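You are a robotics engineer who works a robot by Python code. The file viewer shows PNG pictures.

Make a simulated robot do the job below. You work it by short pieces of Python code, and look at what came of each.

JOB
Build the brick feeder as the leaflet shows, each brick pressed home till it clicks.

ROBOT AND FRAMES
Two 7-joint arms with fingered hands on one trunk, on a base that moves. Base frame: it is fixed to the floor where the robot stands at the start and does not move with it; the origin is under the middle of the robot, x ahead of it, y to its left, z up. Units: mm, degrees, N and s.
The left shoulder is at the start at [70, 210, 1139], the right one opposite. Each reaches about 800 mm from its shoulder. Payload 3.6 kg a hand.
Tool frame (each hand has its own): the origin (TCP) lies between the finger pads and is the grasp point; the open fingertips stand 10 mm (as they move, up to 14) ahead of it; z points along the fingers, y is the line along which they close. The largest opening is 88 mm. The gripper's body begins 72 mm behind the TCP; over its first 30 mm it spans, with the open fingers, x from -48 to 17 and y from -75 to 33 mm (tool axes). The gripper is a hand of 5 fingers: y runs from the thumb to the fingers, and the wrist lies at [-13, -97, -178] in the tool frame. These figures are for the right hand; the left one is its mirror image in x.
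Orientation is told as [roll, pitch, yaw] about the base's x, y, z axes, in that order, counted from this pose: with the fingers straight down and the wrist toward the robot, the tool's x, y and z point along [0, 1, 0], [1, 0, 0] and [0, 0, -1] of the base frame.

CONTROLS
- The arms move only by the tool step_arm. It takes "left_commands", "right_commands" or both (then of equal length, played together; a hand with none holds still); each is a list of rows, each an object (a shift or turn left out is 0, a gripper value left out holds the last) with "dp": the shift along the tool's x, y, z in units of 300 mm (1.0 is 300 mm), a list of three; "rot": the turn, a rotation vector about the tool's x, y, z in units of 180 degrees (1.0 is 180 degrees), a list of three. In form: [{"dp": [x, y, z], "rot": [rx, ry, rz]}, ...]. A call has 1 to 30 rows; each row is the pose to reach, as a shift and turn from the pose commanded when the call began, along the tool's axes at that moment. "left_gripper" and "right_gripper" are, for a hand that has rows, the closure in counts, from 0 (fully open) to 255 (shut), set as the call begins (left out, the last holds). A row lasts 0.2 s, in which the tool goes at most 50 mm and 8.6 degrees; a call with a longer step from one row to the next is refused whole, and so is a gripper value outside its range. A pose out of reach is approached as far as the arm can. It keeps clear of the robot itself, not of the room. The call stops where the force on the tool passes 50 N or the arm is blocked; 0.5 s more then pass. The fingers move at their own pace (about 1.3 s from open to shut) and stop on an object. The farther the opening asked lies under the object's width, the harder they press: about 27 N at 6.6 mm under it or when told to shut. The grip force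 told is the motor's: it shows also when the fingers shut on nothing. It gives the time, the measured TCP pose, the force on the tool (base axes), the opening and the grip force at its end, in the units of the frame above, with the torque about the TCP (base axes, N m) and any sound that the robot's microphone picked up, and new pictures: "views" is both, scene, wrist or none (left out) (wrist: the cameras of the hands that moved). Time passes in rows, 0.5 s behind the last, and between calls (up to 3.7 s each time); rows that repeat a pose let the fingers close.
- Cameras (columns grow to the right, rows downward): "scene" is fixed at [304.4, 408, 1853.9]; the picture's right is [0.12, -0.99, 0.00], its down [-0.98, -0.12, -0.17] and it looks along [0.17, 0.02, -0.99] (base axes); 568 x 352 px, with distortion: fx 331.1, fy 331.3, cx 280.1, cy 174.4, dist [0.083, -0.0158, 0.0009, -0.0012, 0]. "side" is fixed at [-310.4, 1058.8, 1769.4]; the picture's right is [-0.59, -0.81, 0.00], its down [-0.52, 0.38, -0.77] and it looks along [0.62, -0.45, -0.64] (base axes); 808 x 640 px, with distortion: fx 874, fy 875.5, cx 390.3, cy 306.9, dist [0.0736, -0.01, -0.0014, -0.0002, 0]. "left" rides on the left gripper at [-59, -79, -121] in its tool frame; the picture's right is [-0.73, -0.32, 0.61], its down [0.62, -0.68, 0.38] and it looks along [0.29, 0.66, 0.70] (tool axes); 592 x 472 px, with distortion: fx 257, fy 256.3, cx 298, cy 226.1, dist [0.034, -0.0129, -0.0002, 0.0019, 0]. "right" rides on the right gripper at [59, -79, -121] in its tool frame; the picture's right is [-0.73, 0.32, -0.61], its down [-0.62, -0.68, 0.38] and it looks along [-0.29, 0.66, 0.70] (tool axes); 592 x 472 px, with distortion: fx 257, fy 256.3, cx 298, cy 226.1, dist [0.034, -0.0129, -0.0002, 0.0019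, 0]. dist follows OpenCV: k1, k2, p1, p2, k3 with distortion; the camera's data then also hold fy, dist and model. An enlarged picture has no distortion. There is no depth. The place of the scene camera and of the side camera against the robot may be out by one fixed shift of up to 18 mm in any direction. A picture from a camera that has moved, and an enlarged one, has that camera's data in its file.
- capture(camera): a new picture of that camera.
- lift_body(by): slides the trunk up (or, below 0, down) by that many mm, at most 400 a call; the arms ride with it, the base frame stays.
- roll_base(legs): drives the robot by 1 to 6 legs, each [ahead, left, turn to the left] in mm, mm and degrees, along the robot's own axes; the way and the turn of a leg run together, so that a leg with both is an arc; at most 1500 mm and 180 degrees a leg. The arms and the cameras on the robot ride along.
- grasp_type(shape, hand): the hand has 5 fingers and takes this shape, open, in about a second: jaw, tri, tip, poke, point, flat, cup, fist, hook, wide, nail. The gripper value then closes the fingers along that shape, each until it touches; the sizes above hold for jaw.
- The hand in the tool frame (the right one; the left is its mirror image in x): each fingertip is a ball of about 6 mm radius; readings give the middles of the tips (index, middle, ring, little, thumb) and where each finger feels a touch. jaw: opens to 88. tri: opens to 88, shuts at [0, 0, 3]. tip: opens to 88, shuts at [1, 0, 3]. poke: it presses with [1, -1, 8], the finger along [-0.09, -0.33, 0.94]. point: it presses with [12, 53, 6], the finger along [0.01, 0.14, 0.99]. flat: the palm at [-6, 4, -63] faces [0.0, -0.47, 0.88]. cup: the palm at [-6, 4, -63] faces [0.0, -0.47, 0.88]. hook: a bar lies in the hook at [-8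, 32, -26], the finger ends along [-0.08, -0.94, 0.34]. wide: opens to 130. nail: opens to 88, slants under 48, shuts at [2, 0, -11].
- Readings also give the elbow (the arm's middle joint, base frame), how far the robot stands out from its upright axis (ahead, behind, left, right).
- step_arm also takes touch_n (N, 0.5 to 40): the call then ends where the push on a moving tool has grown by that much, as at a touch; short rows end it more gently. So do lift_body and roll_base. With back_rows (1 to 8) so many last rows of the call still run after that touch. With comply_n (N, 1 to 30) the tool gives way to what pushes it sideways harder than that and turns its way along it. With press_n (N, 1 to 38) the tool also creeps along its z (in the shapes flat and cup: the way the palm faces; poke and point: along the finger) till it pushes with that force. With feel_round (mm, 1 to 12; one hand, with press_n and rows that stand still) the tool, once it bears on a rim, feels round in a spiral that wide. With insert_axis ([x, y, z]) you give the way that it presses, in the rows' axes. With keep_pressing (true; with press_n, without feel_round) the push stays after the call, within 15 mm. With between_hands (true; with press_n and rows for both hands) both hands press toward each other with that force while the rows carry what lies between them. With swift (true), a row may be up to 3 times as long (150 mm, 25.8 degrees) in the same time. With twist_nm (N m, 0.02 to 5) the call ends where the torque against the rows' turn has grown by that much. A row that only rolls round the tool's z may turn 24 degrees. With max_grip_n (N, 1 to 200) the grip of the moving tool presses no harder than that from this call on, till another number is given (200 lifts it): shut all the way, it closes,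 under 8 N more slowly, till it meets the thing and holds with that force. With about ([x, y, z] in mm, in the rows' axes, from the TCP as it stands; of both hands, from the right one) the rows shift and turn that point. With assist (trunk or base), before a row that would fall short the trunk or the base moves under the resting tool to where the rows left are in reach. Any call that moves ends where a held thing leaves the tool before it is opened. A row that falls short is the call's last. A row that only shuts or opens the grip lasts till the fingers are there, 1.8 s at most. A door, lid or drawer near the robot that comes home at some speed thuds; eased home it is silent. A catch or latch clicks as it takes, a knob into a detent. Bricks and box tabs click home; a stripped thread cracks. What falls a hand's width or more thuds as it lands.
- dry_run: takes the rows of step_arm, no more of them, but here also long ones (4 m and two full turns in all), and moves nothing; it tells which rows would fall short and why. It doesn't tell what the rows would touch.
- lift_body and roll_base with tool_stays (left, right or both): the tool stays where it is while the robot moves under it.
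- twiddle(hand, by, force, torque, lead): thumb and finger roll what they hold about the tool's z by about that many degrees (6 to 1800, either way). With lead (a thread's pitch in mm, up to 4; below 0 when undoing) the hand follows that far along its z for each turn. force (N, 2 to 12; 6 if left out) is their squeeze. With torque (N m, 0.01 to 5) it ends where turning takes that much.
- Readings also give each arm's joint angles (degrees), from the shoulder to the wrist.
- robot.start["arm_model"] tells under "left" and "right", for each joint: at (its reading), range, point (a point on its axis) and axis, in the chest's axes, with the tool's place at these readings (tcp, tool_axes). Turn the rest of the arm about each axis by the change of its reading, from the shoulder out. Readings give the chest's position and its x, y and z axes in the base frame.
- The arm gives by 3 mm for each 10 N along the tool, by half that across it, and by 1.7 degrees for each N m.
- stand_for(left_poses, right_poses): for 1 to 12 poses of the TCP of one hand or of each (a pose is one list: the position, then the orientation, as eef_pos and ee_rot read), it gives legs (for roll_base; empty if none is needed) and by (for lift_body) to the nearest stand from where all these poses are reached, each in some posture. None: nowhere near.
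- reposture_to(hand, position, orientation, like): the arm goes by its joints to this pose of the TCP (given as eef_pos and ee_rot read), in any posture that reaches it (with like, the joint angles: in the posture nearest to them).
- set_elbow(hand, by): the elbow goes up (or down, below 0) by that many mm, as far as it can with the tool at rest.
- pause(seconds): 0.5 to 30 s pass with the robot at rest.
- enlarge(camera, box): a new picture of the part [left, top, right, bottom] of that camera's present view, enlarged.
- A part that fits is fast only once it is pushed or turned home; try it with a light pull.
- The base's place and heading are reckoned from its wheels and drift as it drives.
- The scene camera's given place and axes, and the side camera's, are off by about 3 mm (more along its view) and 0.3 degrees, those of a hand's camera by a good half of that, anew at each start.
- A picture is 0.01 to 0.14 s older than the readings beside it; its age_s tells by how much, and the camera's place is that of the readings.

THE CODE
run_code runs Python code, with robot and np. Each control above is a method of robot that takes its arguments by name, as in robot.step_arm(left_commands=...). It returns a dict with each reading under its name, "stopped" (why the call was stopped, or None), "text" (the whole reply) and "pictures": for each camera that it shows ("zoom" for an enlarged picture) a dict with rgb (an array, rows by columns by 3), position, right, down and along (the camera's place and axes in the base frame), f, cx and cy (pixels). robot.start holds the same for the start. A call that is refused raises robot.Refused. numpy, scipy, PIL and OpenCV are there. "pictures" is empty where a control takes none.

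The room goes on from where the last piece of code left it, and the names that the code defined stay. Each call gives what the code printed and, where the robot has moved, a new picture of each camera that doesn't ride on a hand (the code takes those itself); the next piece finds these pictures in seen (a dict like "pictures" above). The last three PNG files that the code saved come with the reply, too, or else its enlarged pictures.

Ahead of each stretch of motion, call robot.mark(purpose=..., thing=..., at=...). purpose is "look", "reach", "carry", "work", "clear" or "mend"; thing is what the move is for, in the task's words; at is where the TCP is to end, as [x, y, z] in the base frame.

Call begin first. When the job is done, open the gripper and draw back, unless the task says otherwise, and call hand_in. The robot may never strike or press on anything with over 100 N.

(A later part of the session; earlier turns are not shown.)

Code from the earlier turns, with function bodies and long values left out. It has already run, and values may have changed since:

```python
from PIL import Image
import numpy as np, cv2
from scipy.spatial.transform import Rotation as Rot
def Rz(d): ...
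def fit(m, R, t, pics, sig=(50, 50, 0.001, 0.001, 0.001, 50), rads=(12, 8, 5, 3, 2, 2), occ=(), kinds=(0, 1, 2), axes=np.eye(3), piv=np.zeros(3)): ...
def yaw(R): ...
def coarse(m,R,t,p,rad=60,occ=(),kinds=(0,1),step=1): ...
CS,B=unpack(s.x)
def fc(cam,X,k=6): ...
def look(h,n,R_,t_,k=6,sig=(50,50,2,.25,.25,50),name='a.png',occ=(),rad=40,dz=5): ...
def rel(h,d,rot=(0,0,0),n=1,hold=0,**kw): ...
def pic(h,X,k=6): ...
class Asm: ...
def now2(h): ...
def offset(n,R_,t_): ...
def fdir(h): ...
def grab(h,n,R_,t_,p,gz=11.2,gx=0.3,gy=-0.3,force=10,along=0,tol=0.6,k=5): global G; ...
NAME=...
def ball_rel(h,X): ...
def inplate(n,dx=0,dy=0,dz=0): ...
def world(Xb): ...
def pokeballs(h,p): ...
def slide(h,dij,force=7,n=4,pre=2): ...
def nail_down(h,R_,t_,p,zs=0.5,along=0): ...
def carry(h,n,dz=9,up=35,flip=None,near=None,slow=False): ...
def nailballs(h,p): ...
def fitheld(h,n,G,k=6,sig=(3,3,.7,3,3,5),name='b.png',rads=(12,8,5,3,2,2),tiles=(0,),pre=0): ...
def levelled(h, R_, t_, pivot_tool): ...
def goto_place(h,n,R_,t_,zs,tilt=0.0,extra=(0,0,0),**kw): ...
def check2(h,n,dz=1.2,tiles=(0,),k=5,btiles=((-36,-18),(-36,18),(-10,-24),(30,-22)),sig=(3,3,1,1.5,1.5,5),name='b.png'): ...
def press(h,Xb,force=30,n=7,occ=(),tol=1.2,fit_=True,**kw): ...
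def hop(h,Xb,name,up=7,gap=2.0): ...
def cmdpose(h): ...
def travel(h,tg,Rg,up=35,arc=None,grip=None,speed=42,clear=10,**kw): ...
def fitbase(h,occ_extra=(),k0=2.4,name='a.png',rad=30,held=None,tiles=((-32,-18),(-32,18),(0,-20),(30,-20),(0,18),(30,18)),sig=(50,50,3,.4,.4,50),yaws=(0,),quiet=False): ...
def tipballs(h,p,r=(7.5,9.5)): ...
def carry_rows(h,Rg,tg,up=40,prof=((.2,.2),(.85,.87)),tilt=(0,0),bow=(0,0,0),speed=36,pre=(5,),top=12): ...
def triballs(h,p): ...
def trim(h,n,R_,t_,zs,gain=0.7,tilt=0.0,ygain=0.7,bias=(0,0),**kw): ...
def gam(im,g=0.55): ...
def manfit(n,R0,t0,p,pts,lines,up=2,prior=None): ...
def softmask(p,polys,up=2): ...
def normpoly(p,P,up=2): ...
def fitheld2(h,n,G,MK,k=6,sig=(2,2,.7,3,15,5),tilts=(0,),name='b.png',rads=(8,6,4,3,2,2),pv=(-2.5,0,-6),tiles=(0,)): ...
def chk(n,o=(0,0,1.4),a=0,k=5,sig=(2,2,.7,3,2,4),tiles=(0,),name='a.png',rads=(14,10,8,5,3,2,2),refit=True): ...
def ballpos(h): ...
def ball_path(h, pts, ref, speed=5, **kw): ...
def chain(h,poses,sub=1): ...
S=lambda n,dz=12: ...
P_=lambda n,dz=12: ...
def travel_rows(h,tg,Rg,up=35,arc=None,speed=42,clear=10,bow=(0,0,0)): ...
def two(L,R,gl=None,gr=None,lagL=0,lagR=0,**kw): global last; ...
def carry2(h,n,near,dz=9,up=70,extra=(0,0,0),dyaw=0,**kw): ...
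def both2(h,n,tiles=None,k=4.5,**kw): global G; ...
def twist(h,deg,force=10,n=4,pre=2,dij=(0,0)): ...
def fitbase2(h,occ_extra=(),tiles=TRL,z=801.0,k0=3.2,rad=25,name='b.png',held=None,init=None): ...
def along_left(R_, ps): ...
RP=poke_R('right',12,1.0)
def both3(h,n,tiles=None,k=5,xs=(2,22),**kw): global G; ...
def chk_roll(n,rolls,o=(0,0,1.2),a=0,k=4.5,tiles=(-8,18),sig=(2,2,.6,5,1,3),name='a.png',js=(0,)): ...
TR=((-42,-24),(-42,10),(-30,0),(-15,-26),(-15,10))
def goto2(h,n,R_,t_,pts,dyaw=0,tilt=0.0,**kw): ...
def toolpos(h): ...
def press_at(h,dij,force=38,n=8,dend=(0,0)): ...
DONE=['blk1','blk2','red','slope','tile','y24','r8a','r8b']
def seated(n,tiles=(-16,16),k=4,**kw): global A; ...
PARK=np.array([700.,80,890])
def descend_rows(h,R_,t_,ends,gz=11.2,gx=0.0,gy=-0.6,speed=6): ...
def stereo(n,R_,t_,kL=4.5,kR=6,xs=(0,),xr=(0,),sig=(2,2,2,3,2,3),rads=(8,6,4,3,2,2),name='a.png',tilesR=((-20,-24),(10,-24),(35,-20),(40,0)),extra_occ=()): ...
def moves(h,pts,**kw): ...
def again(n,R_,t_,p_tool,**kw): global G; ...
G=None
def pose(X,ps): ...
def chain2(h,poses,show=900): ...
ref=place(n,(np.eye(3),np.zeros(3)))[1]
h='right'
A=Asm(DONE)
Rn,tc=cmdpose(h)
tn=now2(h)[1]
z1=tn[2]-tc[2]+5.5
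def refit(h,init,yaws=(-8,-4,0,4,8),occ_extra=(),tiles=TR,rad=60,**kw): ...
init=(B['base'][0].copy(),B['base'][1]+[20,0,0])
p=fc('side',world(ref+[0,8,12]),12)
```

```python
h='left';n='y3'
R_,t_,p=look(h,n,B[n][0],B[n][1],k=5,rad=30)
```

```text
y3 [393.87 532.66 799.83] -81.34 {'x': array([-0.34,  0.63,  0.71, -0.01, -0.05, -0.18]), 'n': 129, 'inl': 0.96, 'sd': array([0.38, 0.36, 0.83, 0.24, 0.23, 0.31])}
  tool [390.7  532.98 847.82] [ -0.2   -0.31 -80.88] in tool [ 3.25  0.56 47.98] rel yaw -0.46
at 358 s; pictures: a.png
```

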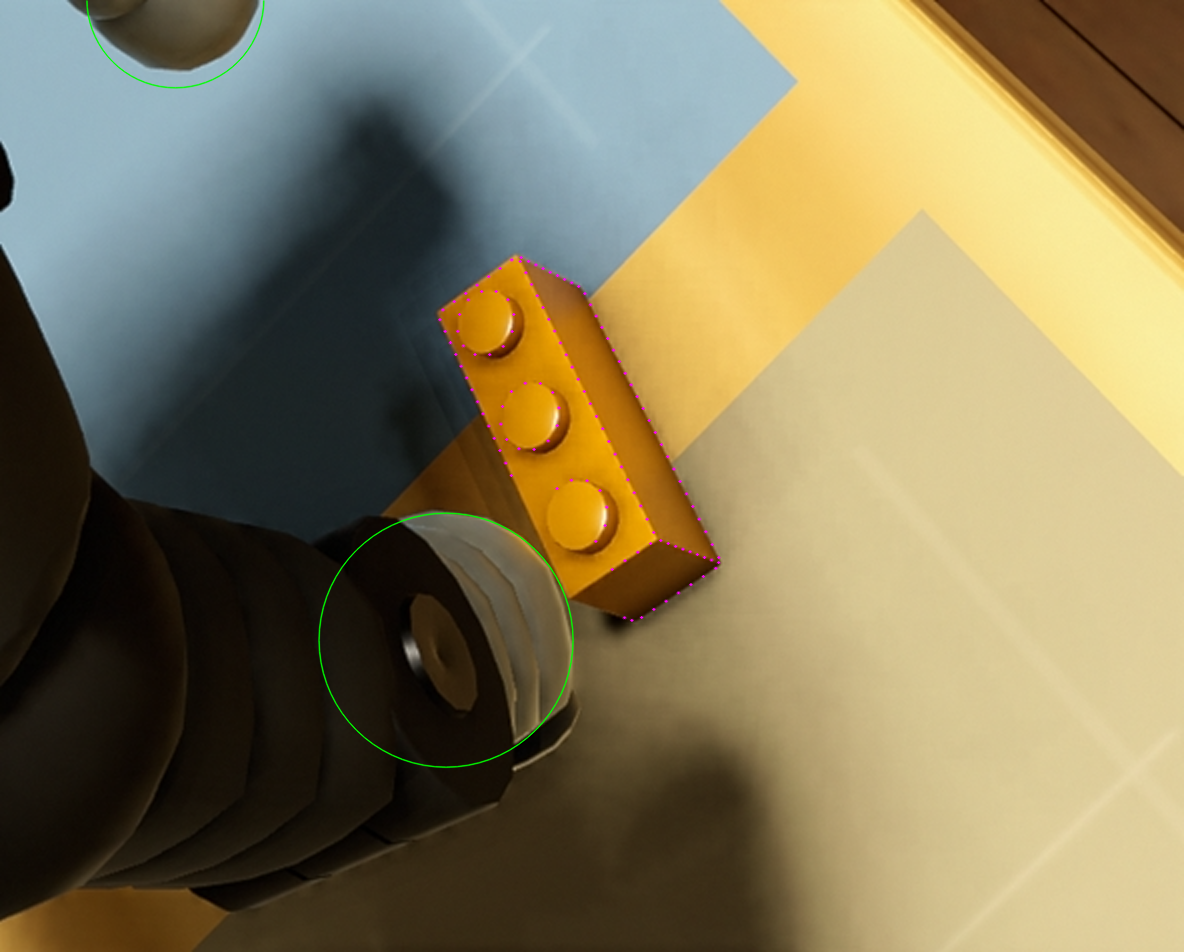

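```python
L,tg=descend_rows(h,R_,t_,True,gz=11.8,gx=-1.0,gy=-0.6)
robot.mark(purpose='reach',thing=NAME[n],at=tg.tolist())
R=travel_rows('right',PARK,RP,up=35,clear=12)
two(L,R)
R_,t_,p=look(h,n,R_,t_,k=5,rad=30)
```

```text
8 rows
t 359.9 stop None pos [395.7, 530.3, 816.2] rot [0.0, -0.1, -81.2] F [0.5, -0.2, 0.1] M [0.0, 0.02, 0.02] gap 35.7 grip 0.0
  tips [[0.2, 24.0, 4.1], [6.7, -3.3, -38.7], [20.6, -5.9, -46.9], [30.5, -7.9, -51.3], [-0.1, -24.5, 2.7]] q [65.4, 75.8, -98.4, 111.7, 113.1, -51.2, -84.9]
   left joints allow a turn about the tool's z of [160.0, -40.0]
   right joints allow a turn about the tool's z of [20.0, -40.0]
t 359.9 stop None pos [698.3, 78.8, 888.5] rot [5.3, -19.4, 10.7] F [-0.8, -0.2, -0.2] M [0.03, 0.0, -0.02] gap 0.1 grip 0.1
  tips [[2.5, 0.4, 1.5], [-7.5, -3.1, -40.1], [-20.6, -5.7, -45.8], [-30.6, -7.7, -52.6], [4.9, -2.2, -33.6]] q [67.0, 74.9, -101.6, 132.3, -0.8, -61.2, 102.2]
   left joints allow a turn about the tool's z of [160.0, -40.0]
   right joints allow a turn about the tool's z of [20.0, -40.0]
y3 [394.88 533.8  800.53] -81.12 {'x': array([-0.26,  0.17,  0.7 , -0.01, -0.1 ,  0.22]), 'n': 128, 'inl': 0.97, 'sd': array([0.4 , 0.4 , 0.73, 0.24, 0.23, 0.29])}
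  tool [396.06 531.49 816.3 ] [  0.19  -0.   -81.17] in tool [-0.87 -2.46 15.77] rel yaw 0.05
at 360 s; pictures: scene, side, a.png
```

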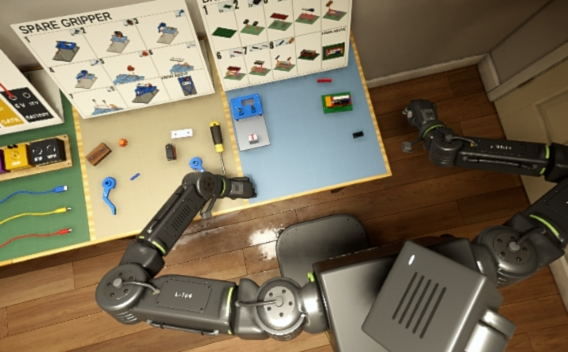

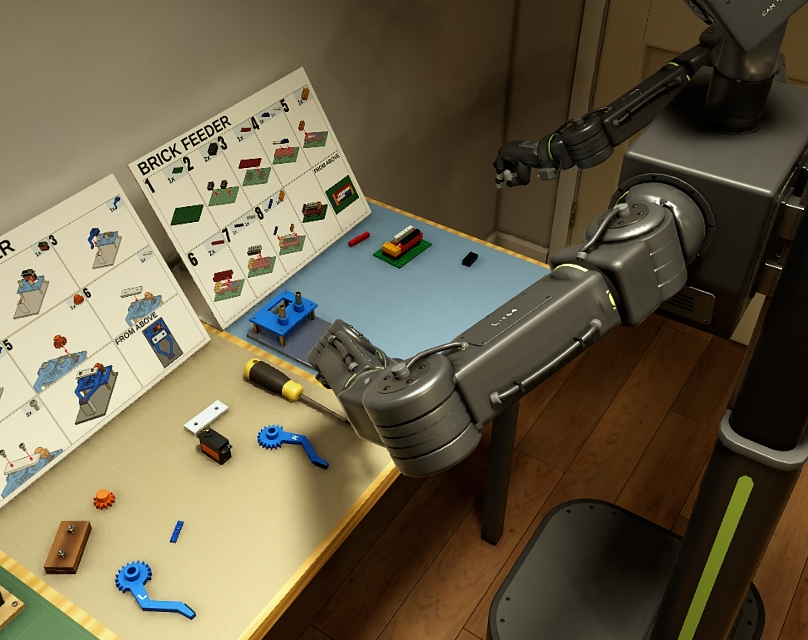

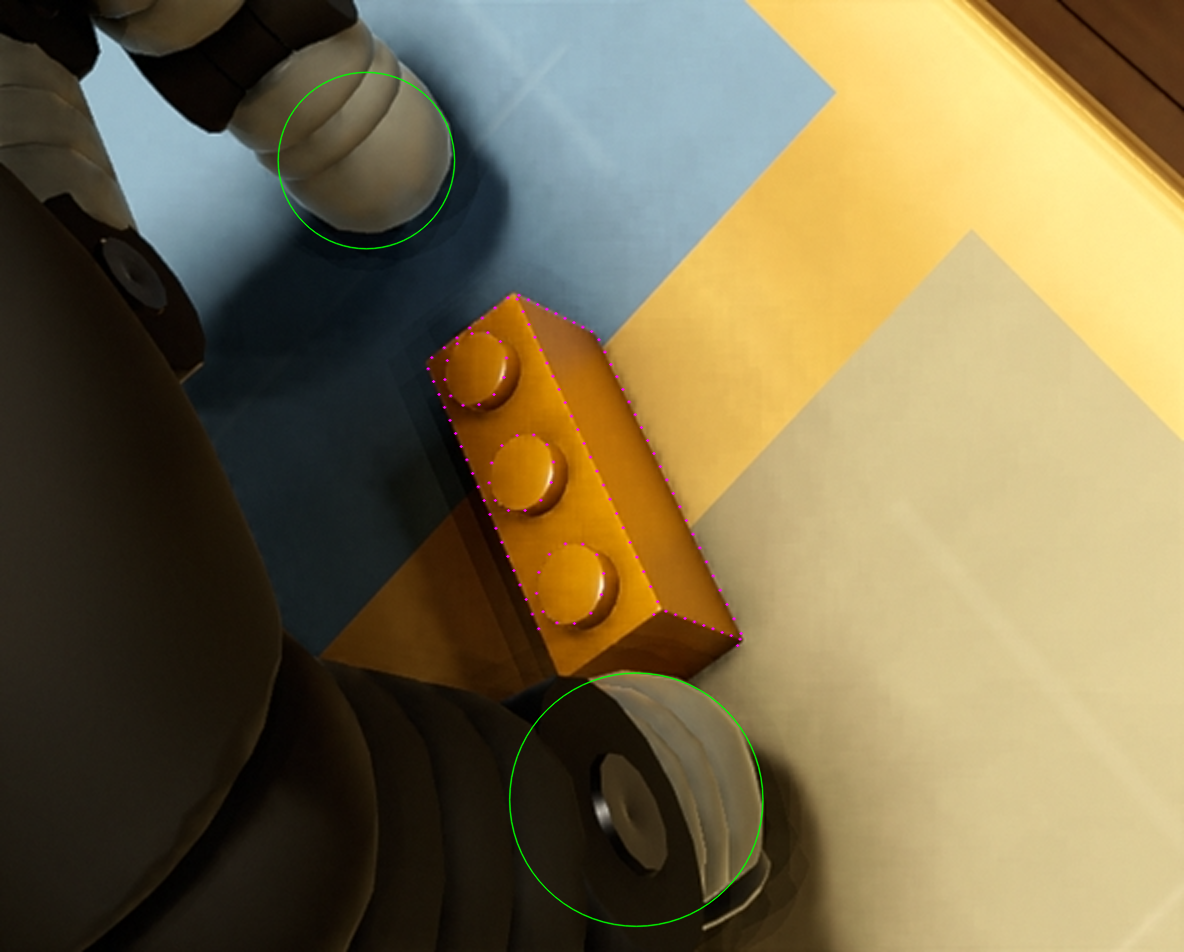

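```python
Rn,tn=p['tool'];e=Rn.T@(t_-tn)-[1.0,-.6,11.2]
rel(h,e,n=2,quiet=True)
R_,t_,p=look(h,n,R_,t_,k=5,rad=30)
Rn,tn=p['tool'];e=Rn.T@(t_-tn)-[1.0,-.6,11.2];print(e)
if abs(e[0])<.7 and abs(e[2])<.9:
    R_,t_,p=grab(h,n,R_,t_,p,gz=11.2,gx=-1,gy=-.6,force=7,k=5,tol=1)
```

```text
y3 [395.01 532.9  802.12] -81.11 {'x': array([-0.78,  0.82,  1.59, -0.04, -0.06,  0.01]), 'n': 134, 'inl': 0.92, 'sd': array([0.37, 0.37, 0.64, 0.24, 0.23, 0.28])}
  tool [394.59 532.11 813.  ] [  0.06  -0.1  -81.28] in tool [ 0.52 -0.73 10.87] rel yaw 0.18
[-0.48 -0.13 -0.33]
t 362.6 stop None pos [395.2, 531.7, 810.7] rot [0.0, -0.1, -81.3] F [0.2, 0.8, 0.0] M [0.01, -0.01, -0.05] gap 19.1 grip 7.3
  tips [[-1.4, 13.4, 2.9], [6.7, -3.8, -45.3], [20.3, -5.5, -51.3], [29.4, -6.7, -55.1], [-0.6, -16.9, 1.9]] q [64.7, 75.7, -98.5, 111.1, 113.3, -50.8, -85.7]
   left_mean force [0.01, -0.1, 0.21]
   left_touch [[-0.8, 11.5, 3.6], None, None, None, [-0.5, -13.1, 1.8]]
   right_mean force [0.12, 0.23, 0.21]
   left joints allow a turn about the tool's z of [160.0, -40.0]
y3 [394.92 533.24 802.31] -82.45 {'x': array([-0.02,  0.02,  0.18,  0.12,  0.03, -1.34]), 'n': 64, 'inl': 0.92, 'sd': array([0.49, 0.62, 0.85, 1.61, 0.87, 1.09])}
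  tool [394.62 532.13 813.11] [  0.08  -0.09 -81.29] in tool [ 0.45 -1.07 10.8 ] rel yaw -1.16
at 363 s; pictures: scene, side, a.png
```

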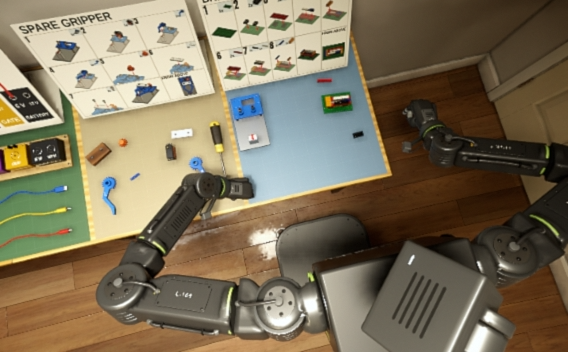

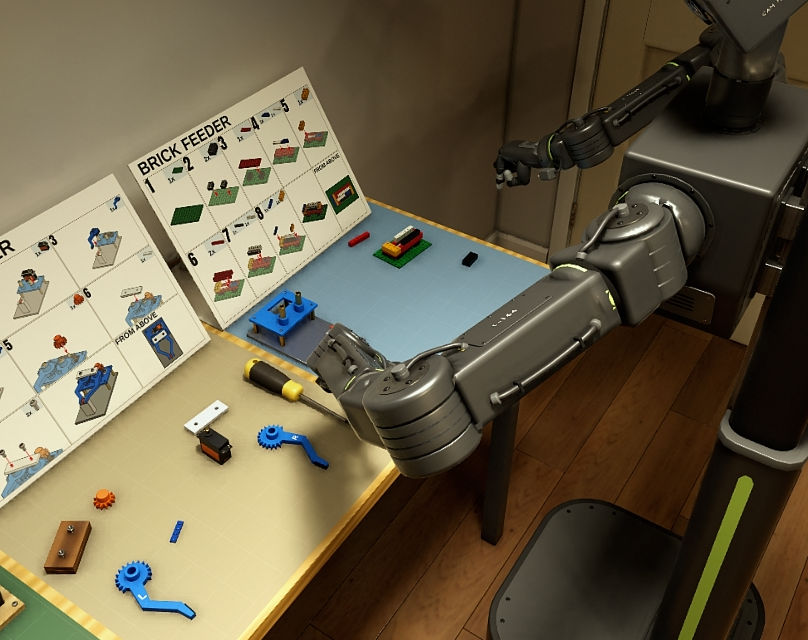

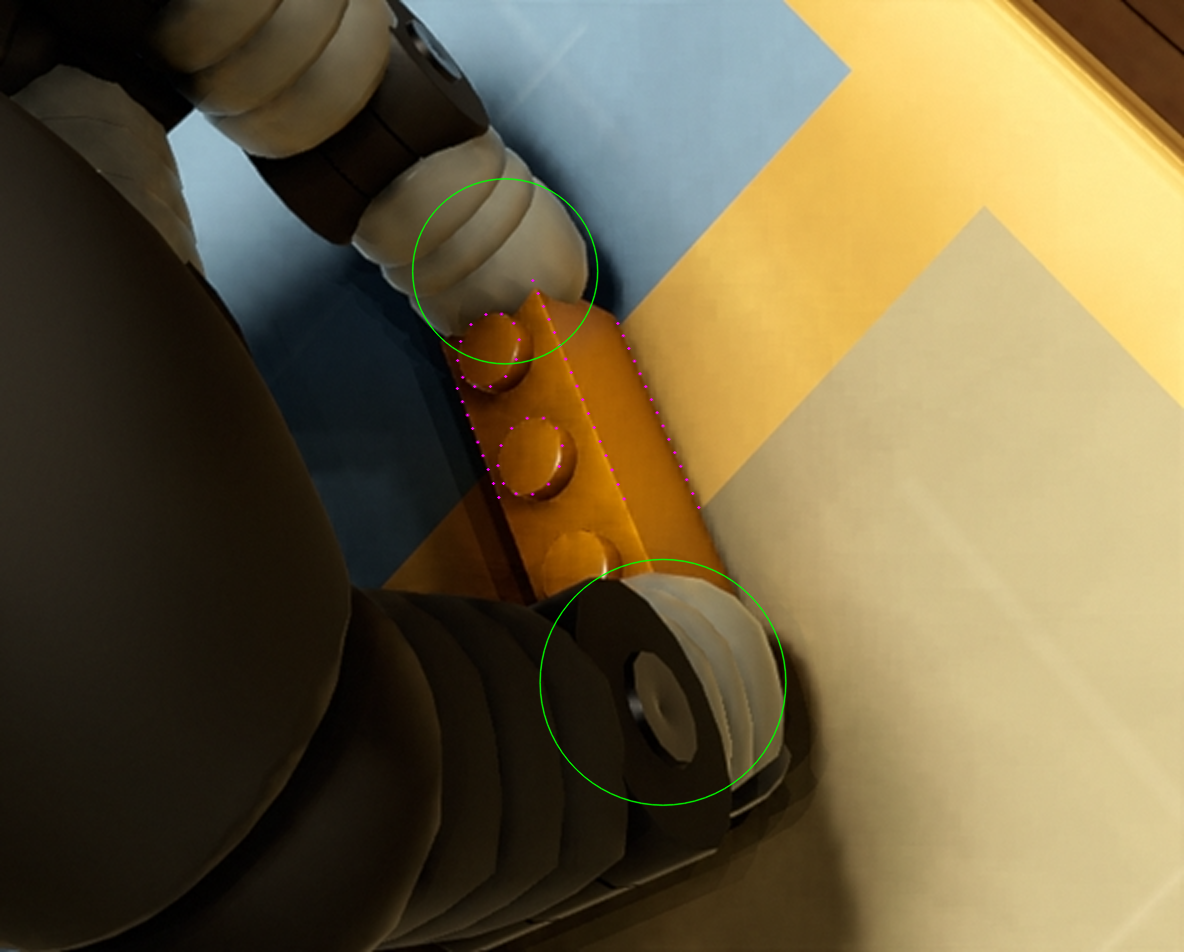

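```python
carry2(h,n,14,dz=14,up=62,extra=(3,0,0))
TY=((-20,-26),(10,-24),(35,-24),(44,0),(-30,-8),(0,-8))
fitbase2(h,held=(n,G),tiles=TY,name='b.png',rad=30)
G,R_,t_=fitheld(h,n,G,k=5,name=None);offset(n,R_,t_)
R3,t3=stereo(n,R_,t_,kL=5.5)
```

```text
to [746.42 237.22 850.24] [ 0.    0.   15.64] flip 0
17 rows
t 367.3 stop None pos [744.8, 238.3, 846.7] rot [0.1, 0.2, 15.5] F [-0.1, 0.9, -0.4] M [-0.04, 0.0, 0.04] gap 17.0 grip 6.6
  tips [[-0.1, 15.3, 4.6], [7.2, -1.7, -49.4], [21.4, -2.9, -54.8], [31.1, -5.3, -59.1], [-0.3, -17.4, 3.1]] q [67.4, -5.3, -88.0, 65.5, 32.2, -71.6, 74.0]
   left_touch [[0.1, 11.6, 4.4], None, None, None, [-0.2, -13.1, 3.0]]
   left joints allow a turn about the tool's z of [90.0, -30.0]
base [736.68 273.74 801.01] 14.32 tilt [0.   0.16] {'n': 4456, 'inl': 0.83, 'sd': array([0.02, 0.05, 0.07, 0.05, 0.06, 0.03])}
y3 in hand [ 0.51 -0.91 11.06] tilt in tool [  0.18   0.53 -57.3 ] {'x': array([ 0.09,  0.21,  0.26,  0.41, -0.28, -2.1 ]), 'n': 76, 'inl': 0.96, 'sd': array([0.3 , 0.45, 0.64, 1.29, 0.76, 0.73])}
y3 off place (i,j,z) mm [-0.83  0.26  9.58] turn [-0.59  0.16  2.09]
right sees base off by [ 0.24  0.64 -1.17] [-0.1  -0.15  0.29] 0.81 3974
{'n': 117, 'inl': 0.64, 'sd': array([0.25, 0.49, 0.5 , 1.22, 0.62, 0.64])}
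y3 off place (i,j,z) mm [-0.45 -0.48 10.53] turn [-1.15  0.42  2.52]
at 367 s; pictures: scene, side, b.png, a.png
```

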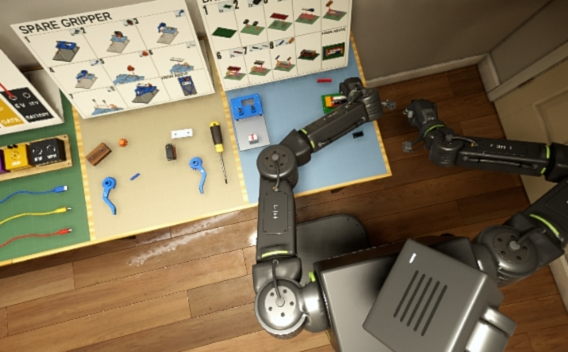

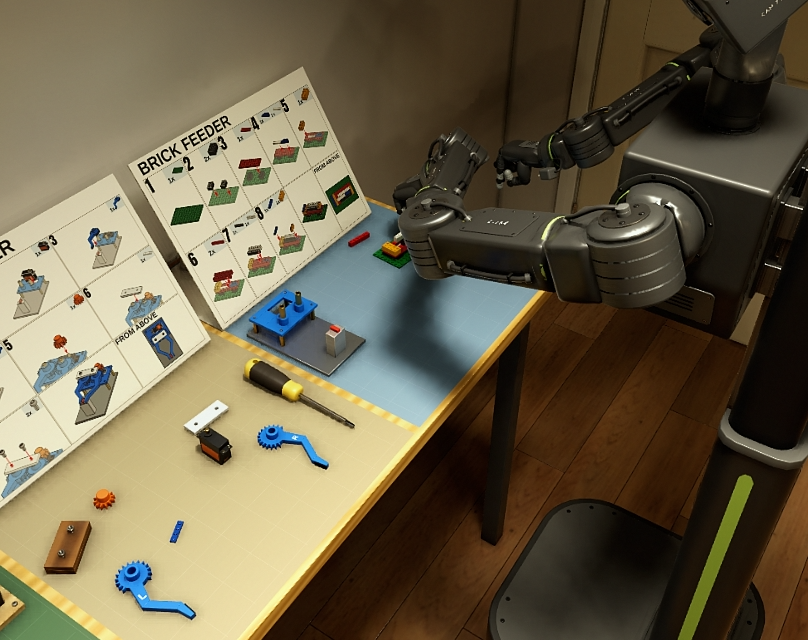

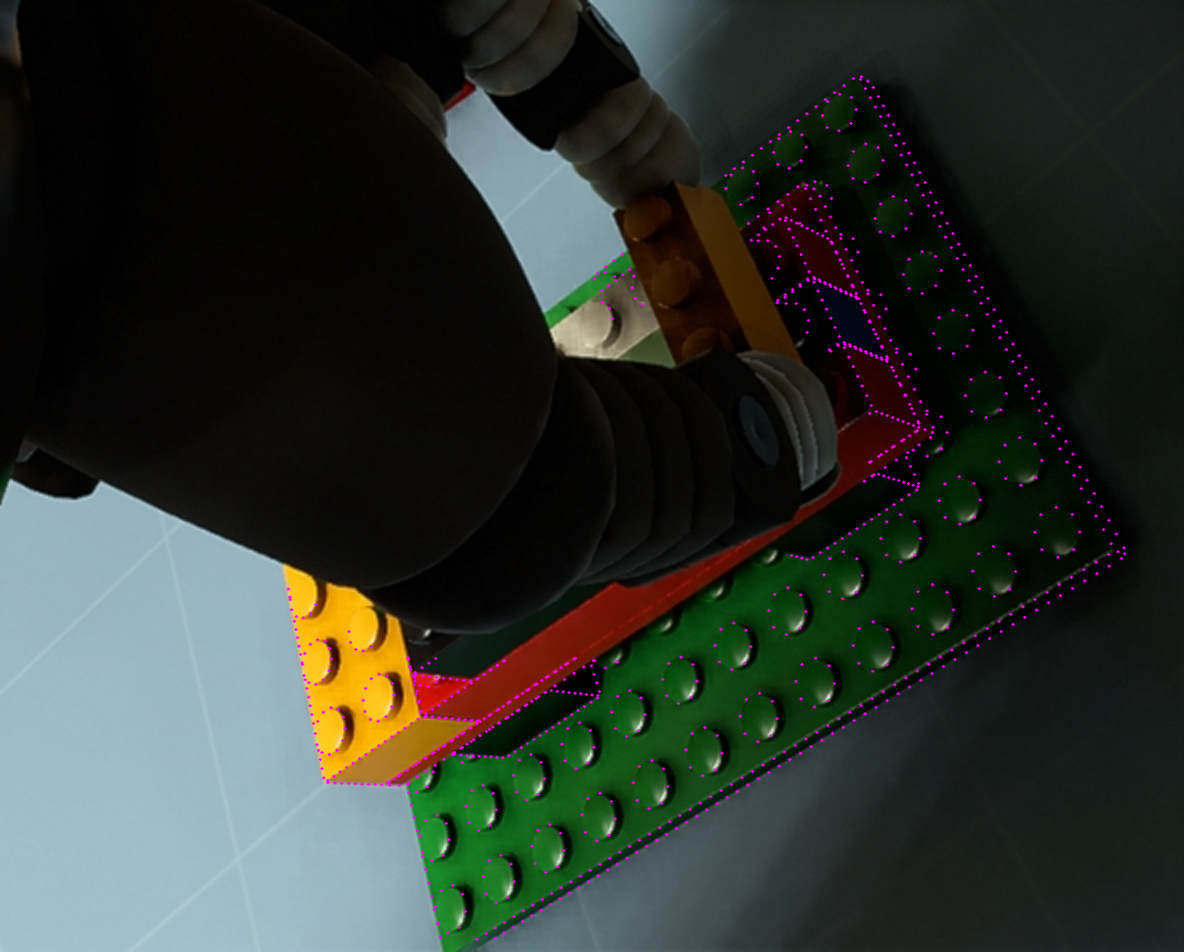

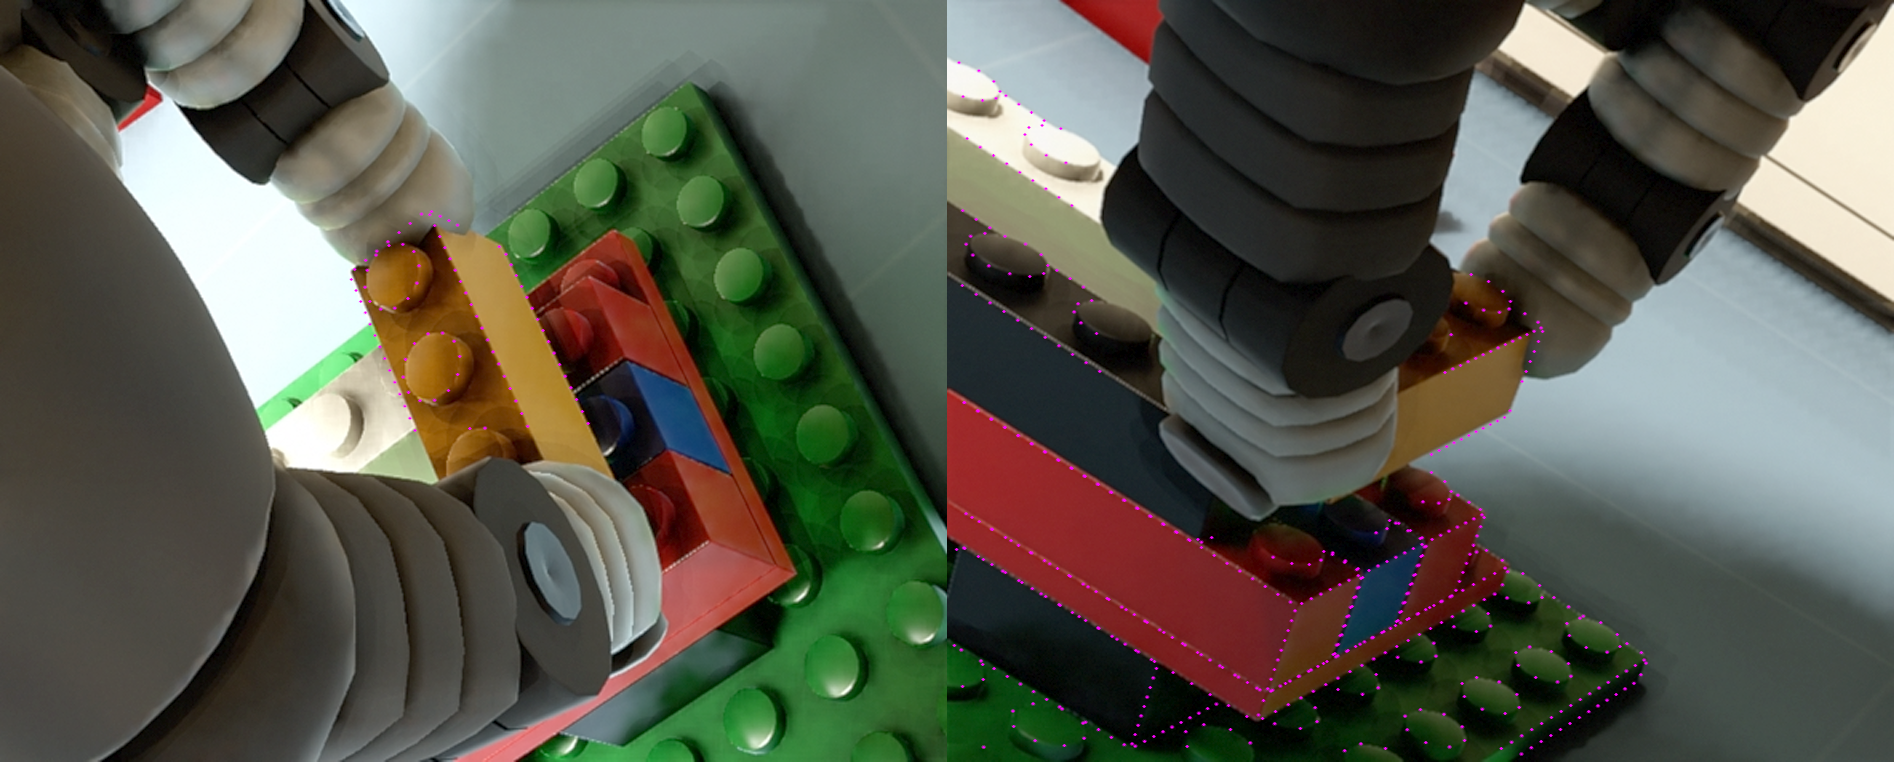

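```python
Rm_=Rot.from_matrix([R_,R3]).mean().as_matrix();tm_=(t_+t3)/2
goto2(h,n,Rm_,tm_,[(1.2,0,10),(1.2,0,7),(1.2,0,4.2),(1.0,0,2.8)],tilt=.3)
fitbase2(h,held=(n,G),tiles=TY,name=None,rad=20)
G,R_,t_=fitheld(h,n,G,k=5.5,name=None);offset(n,R_,t_)
R3,t3=stereo(n,R_,t_,kL=6)
```

```text
y3 off place (i,j,z) mm [-0.64 -0.11 10.06] turn [-0.87  0.29  2.31]
t 368.4 stop None pos [745.3, 236.9, 837.2] rot [0.1, -0.4, 13.1] F [-0.8, 0.8, -0.2] M [0.04, 0.02, -0.03] gap 17.0 grip 6.8
  tips [[-0.1, 15.3, 4.6], [7.2, -1.7, -49.4], [21.4, -2.9, -54.8], [31.1, -5.3, -59.1], [-0.3, -17.4, 3.1]] q [66.6, -5.1, -88.5, 65.0, 31.5, -69.0, 72.5]
   left_touch [[-0.1, 10.8, 3.9], None, None, None, [-0.5, -12.7, 3.0]]
   left joints allow a turn about the tool's z of [90.0, -40.0]
base [738.   273.18 801.82] 14.42 tilt [0.09 0.06] {'n': 4186, 'inl': 0.83, 'sd': array([0.02, 0.05, 0.07, 0.05, 0.06, 0.03])}
y3 in hand [ 0.58 -0.83 11.11] tilt in tool [  0.08   0.07 -57.3 ] {'x': array([ 0.05,  0.03,  0.04, -0.46,  0.11,  0.08]), 'n': 75, 'inl': 0.87, 'sd': array([0.29, 0.44, 0.61, 1.42, 0.67, 0.75])}
y3 off place (i,j,z) mm [0.27 1.18 1.3 ] turn [ 0.4   0.21 -0.31]
right sees base off by [-0.99  1.19 -1.99] [-0.16 -0.22  0.25] 0.83 3618
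{'n': 125, 'inl': 0.82, 'sd': array([0.2 , 0.41, 0.37, 1.04, 0.51, 0.57])}
y3 off place (i,j,z) mm [0.54 0.77 1.89] turn [ 0.2   0.27 -0.18]
at 368 s; pictures: scene, side, a.png
```

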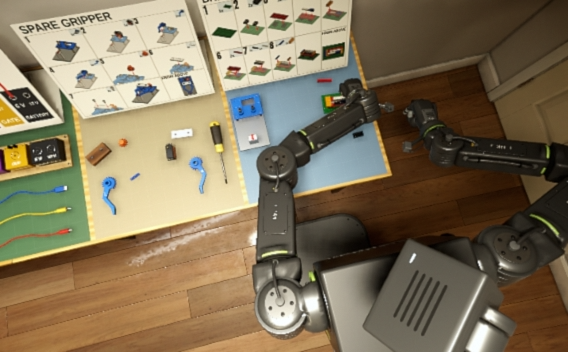

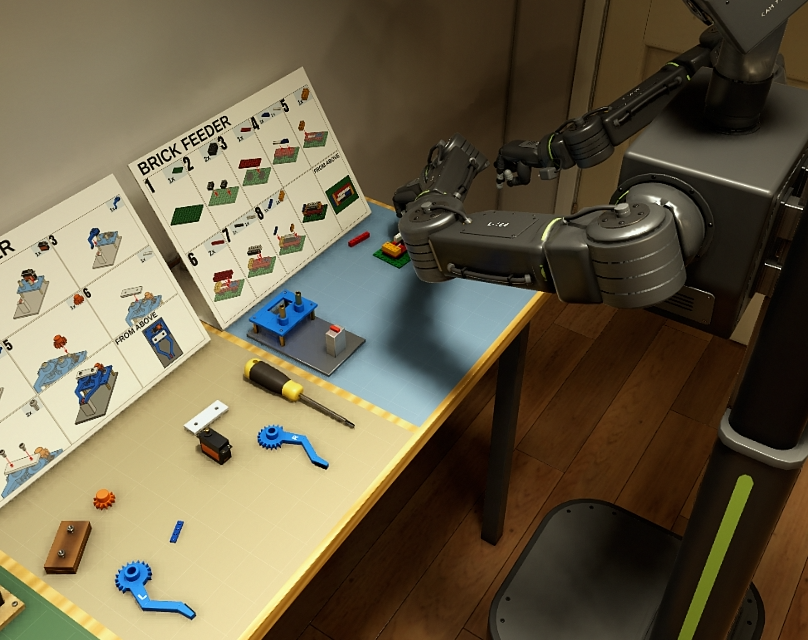

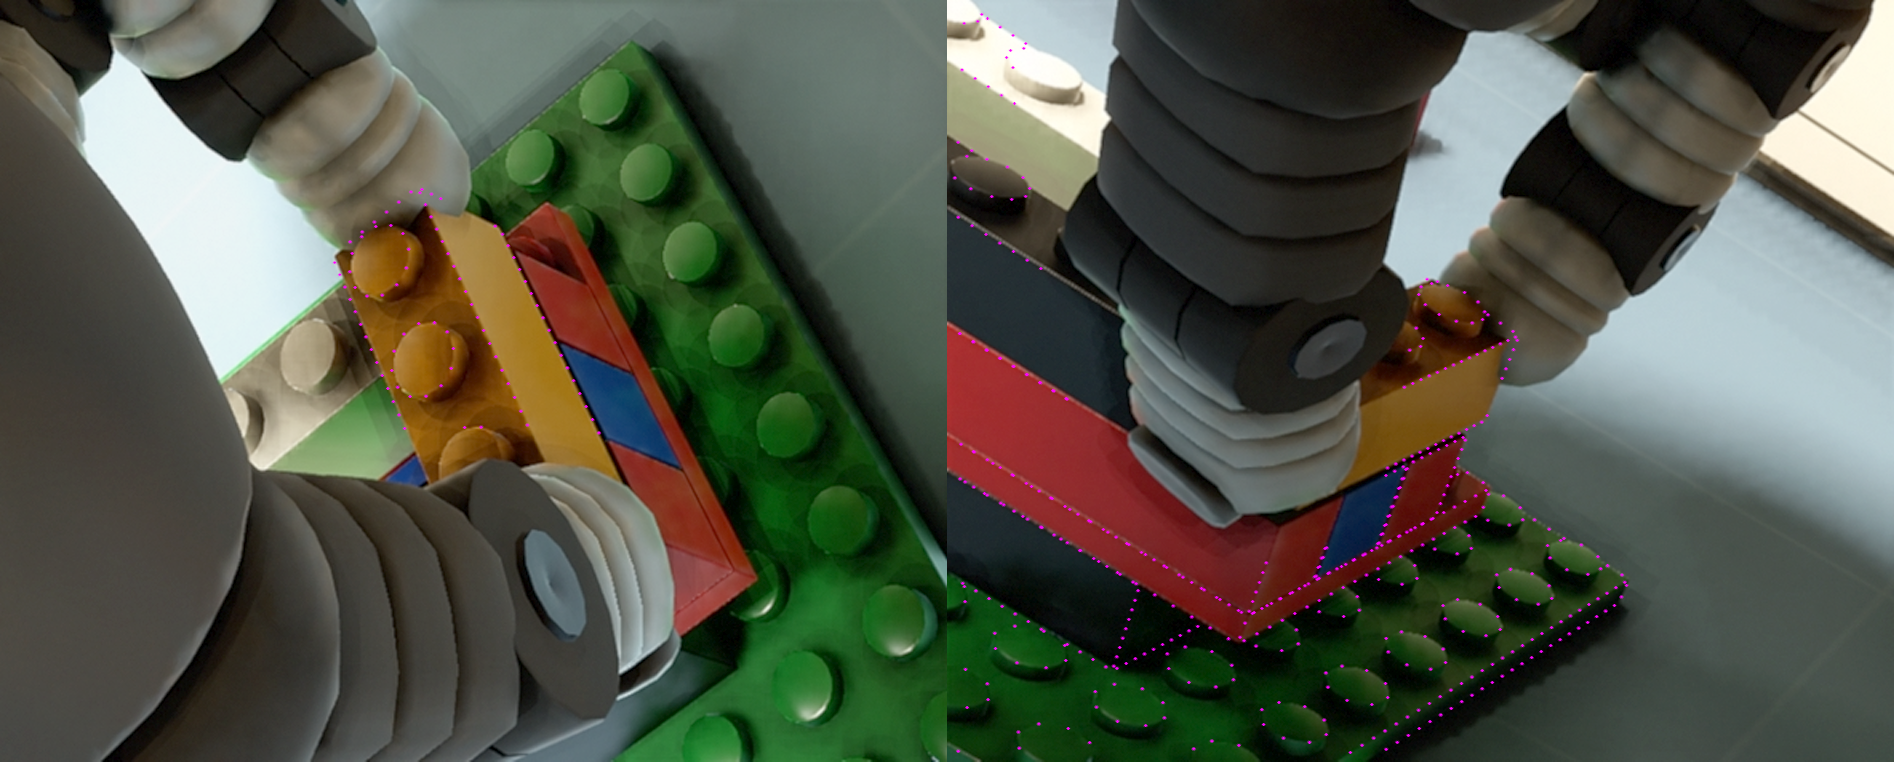

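```python
moves(h,[(-.75,-.75,.2),(-.75,-.75,0),(-.75,-.75,-1.3),(-.75,-.75,-1.3)])
fitbase2(h,held=(n,G),tiles=TY,name=None,rad=20)
G,R_,t_=fitheld(h,n,G,k=5.5,name=None);offset(n,R_,t_)
R3,t3=stereo(n,R_,t_,kL=6)
```

```text
t 369.4 stop None pos [743.9, 237.6, 838.2] rot [0.1, -0.4, 13.1] F [-0.3, 0.2, 1.2] M [0.0, 0.0, 0.02] gap 17.0 grip 7.1
  tips [[-0.1, 15.3, 4.6], [7.2, -1.7, -49.4], [21.4, -2.9, -54.8], [31.1, -5.3, -59.1], [-0.3, -17.4, 3.1]] q [66.5, -4.7, -88.5, 65.8, 31.3, -69.3, 72.7]
   left_touch [[-0.4, 11.2, 3.5], None, None, None, [-0.5, -13.4, 2.6]]
   left joints allow a turn about the tool's z of [90.0, -40.0]
base [736.67 275.54 801.02] 14.31 tilt [-0.02  0.04] {'n': 4053, 'inl': 0.85, 'sd': array([0.02, 0.05, 0.07, 0.05, 0.06, 0.03])}
y3 in hand [ 0.56 -0.78 11.1 ] tilt in tool [  0.19   0.01 -57.3 ] {'x': array([-0.  ,  0.04, -0.  , -0.05, -0.12, -0.06]), 'n': 75, 'inl': 0.91, 'sd': array([0.29, 0.44, 0.62, 1.23, 0.66, 0.67])}
y3 off place (i,j,z) mm [-0.42 -0.27  1.05] turn [ 0.44  0.09 -0.14]
right sees base off by [ 0.3  -0.64 -1.19] [-0.22 -0.16  0.18] 0.8 3631
{'n': 130, 'inl': 0.82, 'sd': array([0.18, 0.36, 0.34, 0.92, 0.49, 0.52])}
y3 off place (i,j,z) mm [-0.18 -0.58  1.59] turn [ 0.53  0.24 -0.15]
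at 369 s; pictures: scene, side, a.png
```

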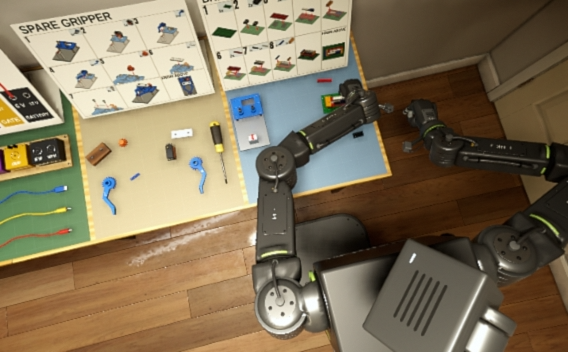

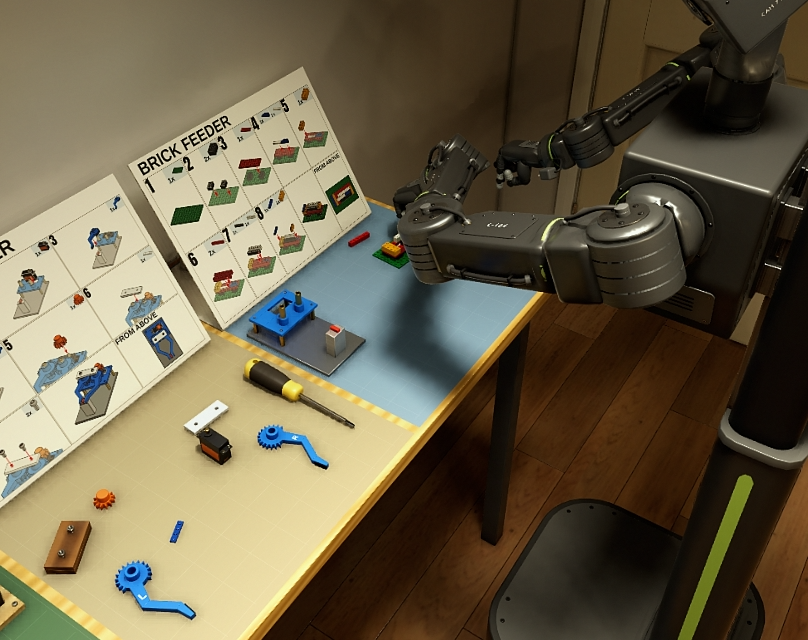

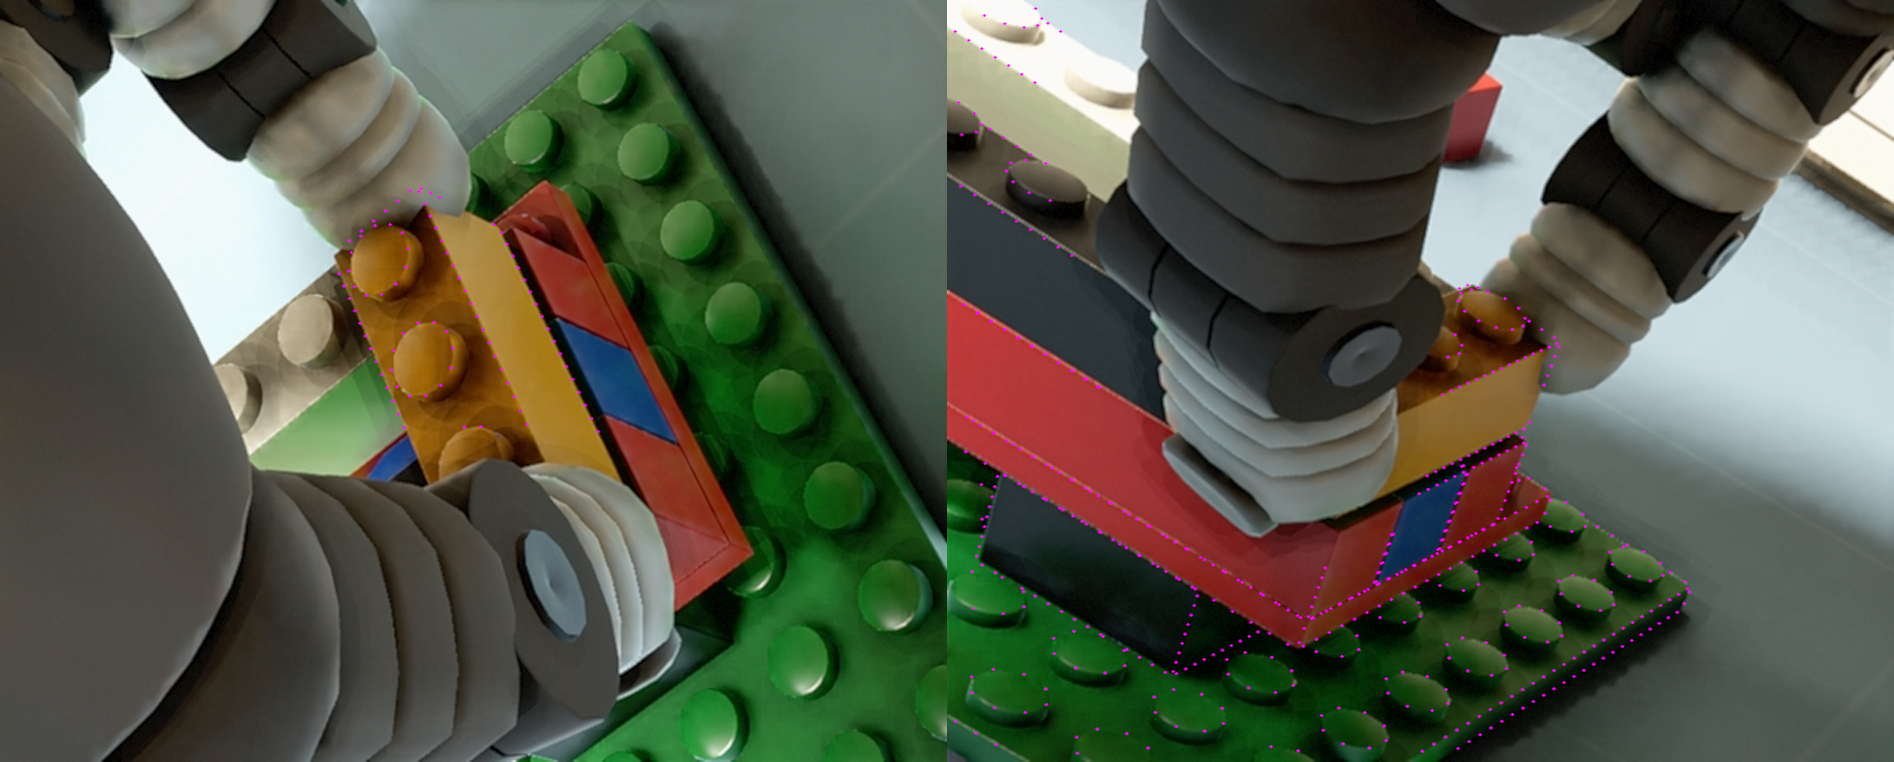

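```python
moves(h,[(0,.1,.8),(0,.7,.8),(0,.7,-.6),(0,.7,-.6)])
fitbase2(h,held=(n,G),tiles=TY,name=None,rad=20)
G,R_,t_=fitheld(h,n,G,k=5.5,name=None);offset(n,R_,t_)
R3,t3=stereo(n,R_,t_,kL=6)
```

```text
t 370.3 stop None pos [744.3, 236.6, 838.1] rot [0.1, -0.4, 13.1] F [0.3, 0.0, 2.8] M [0.0, 0.01, 0.03] gap 17.3 grip 7.0
  tips [[-0.1, 15.3, 4.6], [7.2, -1.7, -49.4], [21.4, -2.9, -54.8], [31.1, -5.3, -59.1], [-0.3, -17.4, 3.1]] q [66.4, -5.1, -88.5, 64.9, 31.3, -68.9, 72.4]
   left_touch [[0.2, 10.9, 3.0], None, None, None, [-0.3, -11.9, 3.2]]
   left joints allow a turn about the tool's z of [90.0, -40.0]
base [738.57 273.83 800.85] 13.77 tilt [0.09 0.12] {'n': 3984, 'inl': 0.84, 'sd': array([0.02, 0.05, 0.07, 0.05, 0.06, 0.03])}
y3 in hand [ 1.01 -0.29 11.03] tilt in tool [  0.3   0.4 -57.3] {'x': array([ 0.46,  0.54, -0.08,  0.38, -0.1 ,  0.45]), 'n': 75, 'inl': 0.96, 'sd': array([0.29, 0.45, 0.62, 1.49, 0.68, 0.81])}
y3 off place (i,j,z) mm [-0.49  0.91  0.17] turn [ 0.09 -0.01 -0.05]
right sees base off by [-0.56  0.94 -1.08] [-0.11 -0.24  0.25] 0.81 3621
{'n': 127, 'inl': 0.84, 'sd': array([0.19, 0.37, 0.35, 0.96, 0.54, 0.57])}
y3 off place (i,j,z) mm [ 0.12 -0.18  1.55] turn [-0.65  0.21  0.05]
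at 370 s; pictures: scene, side, a.png
```

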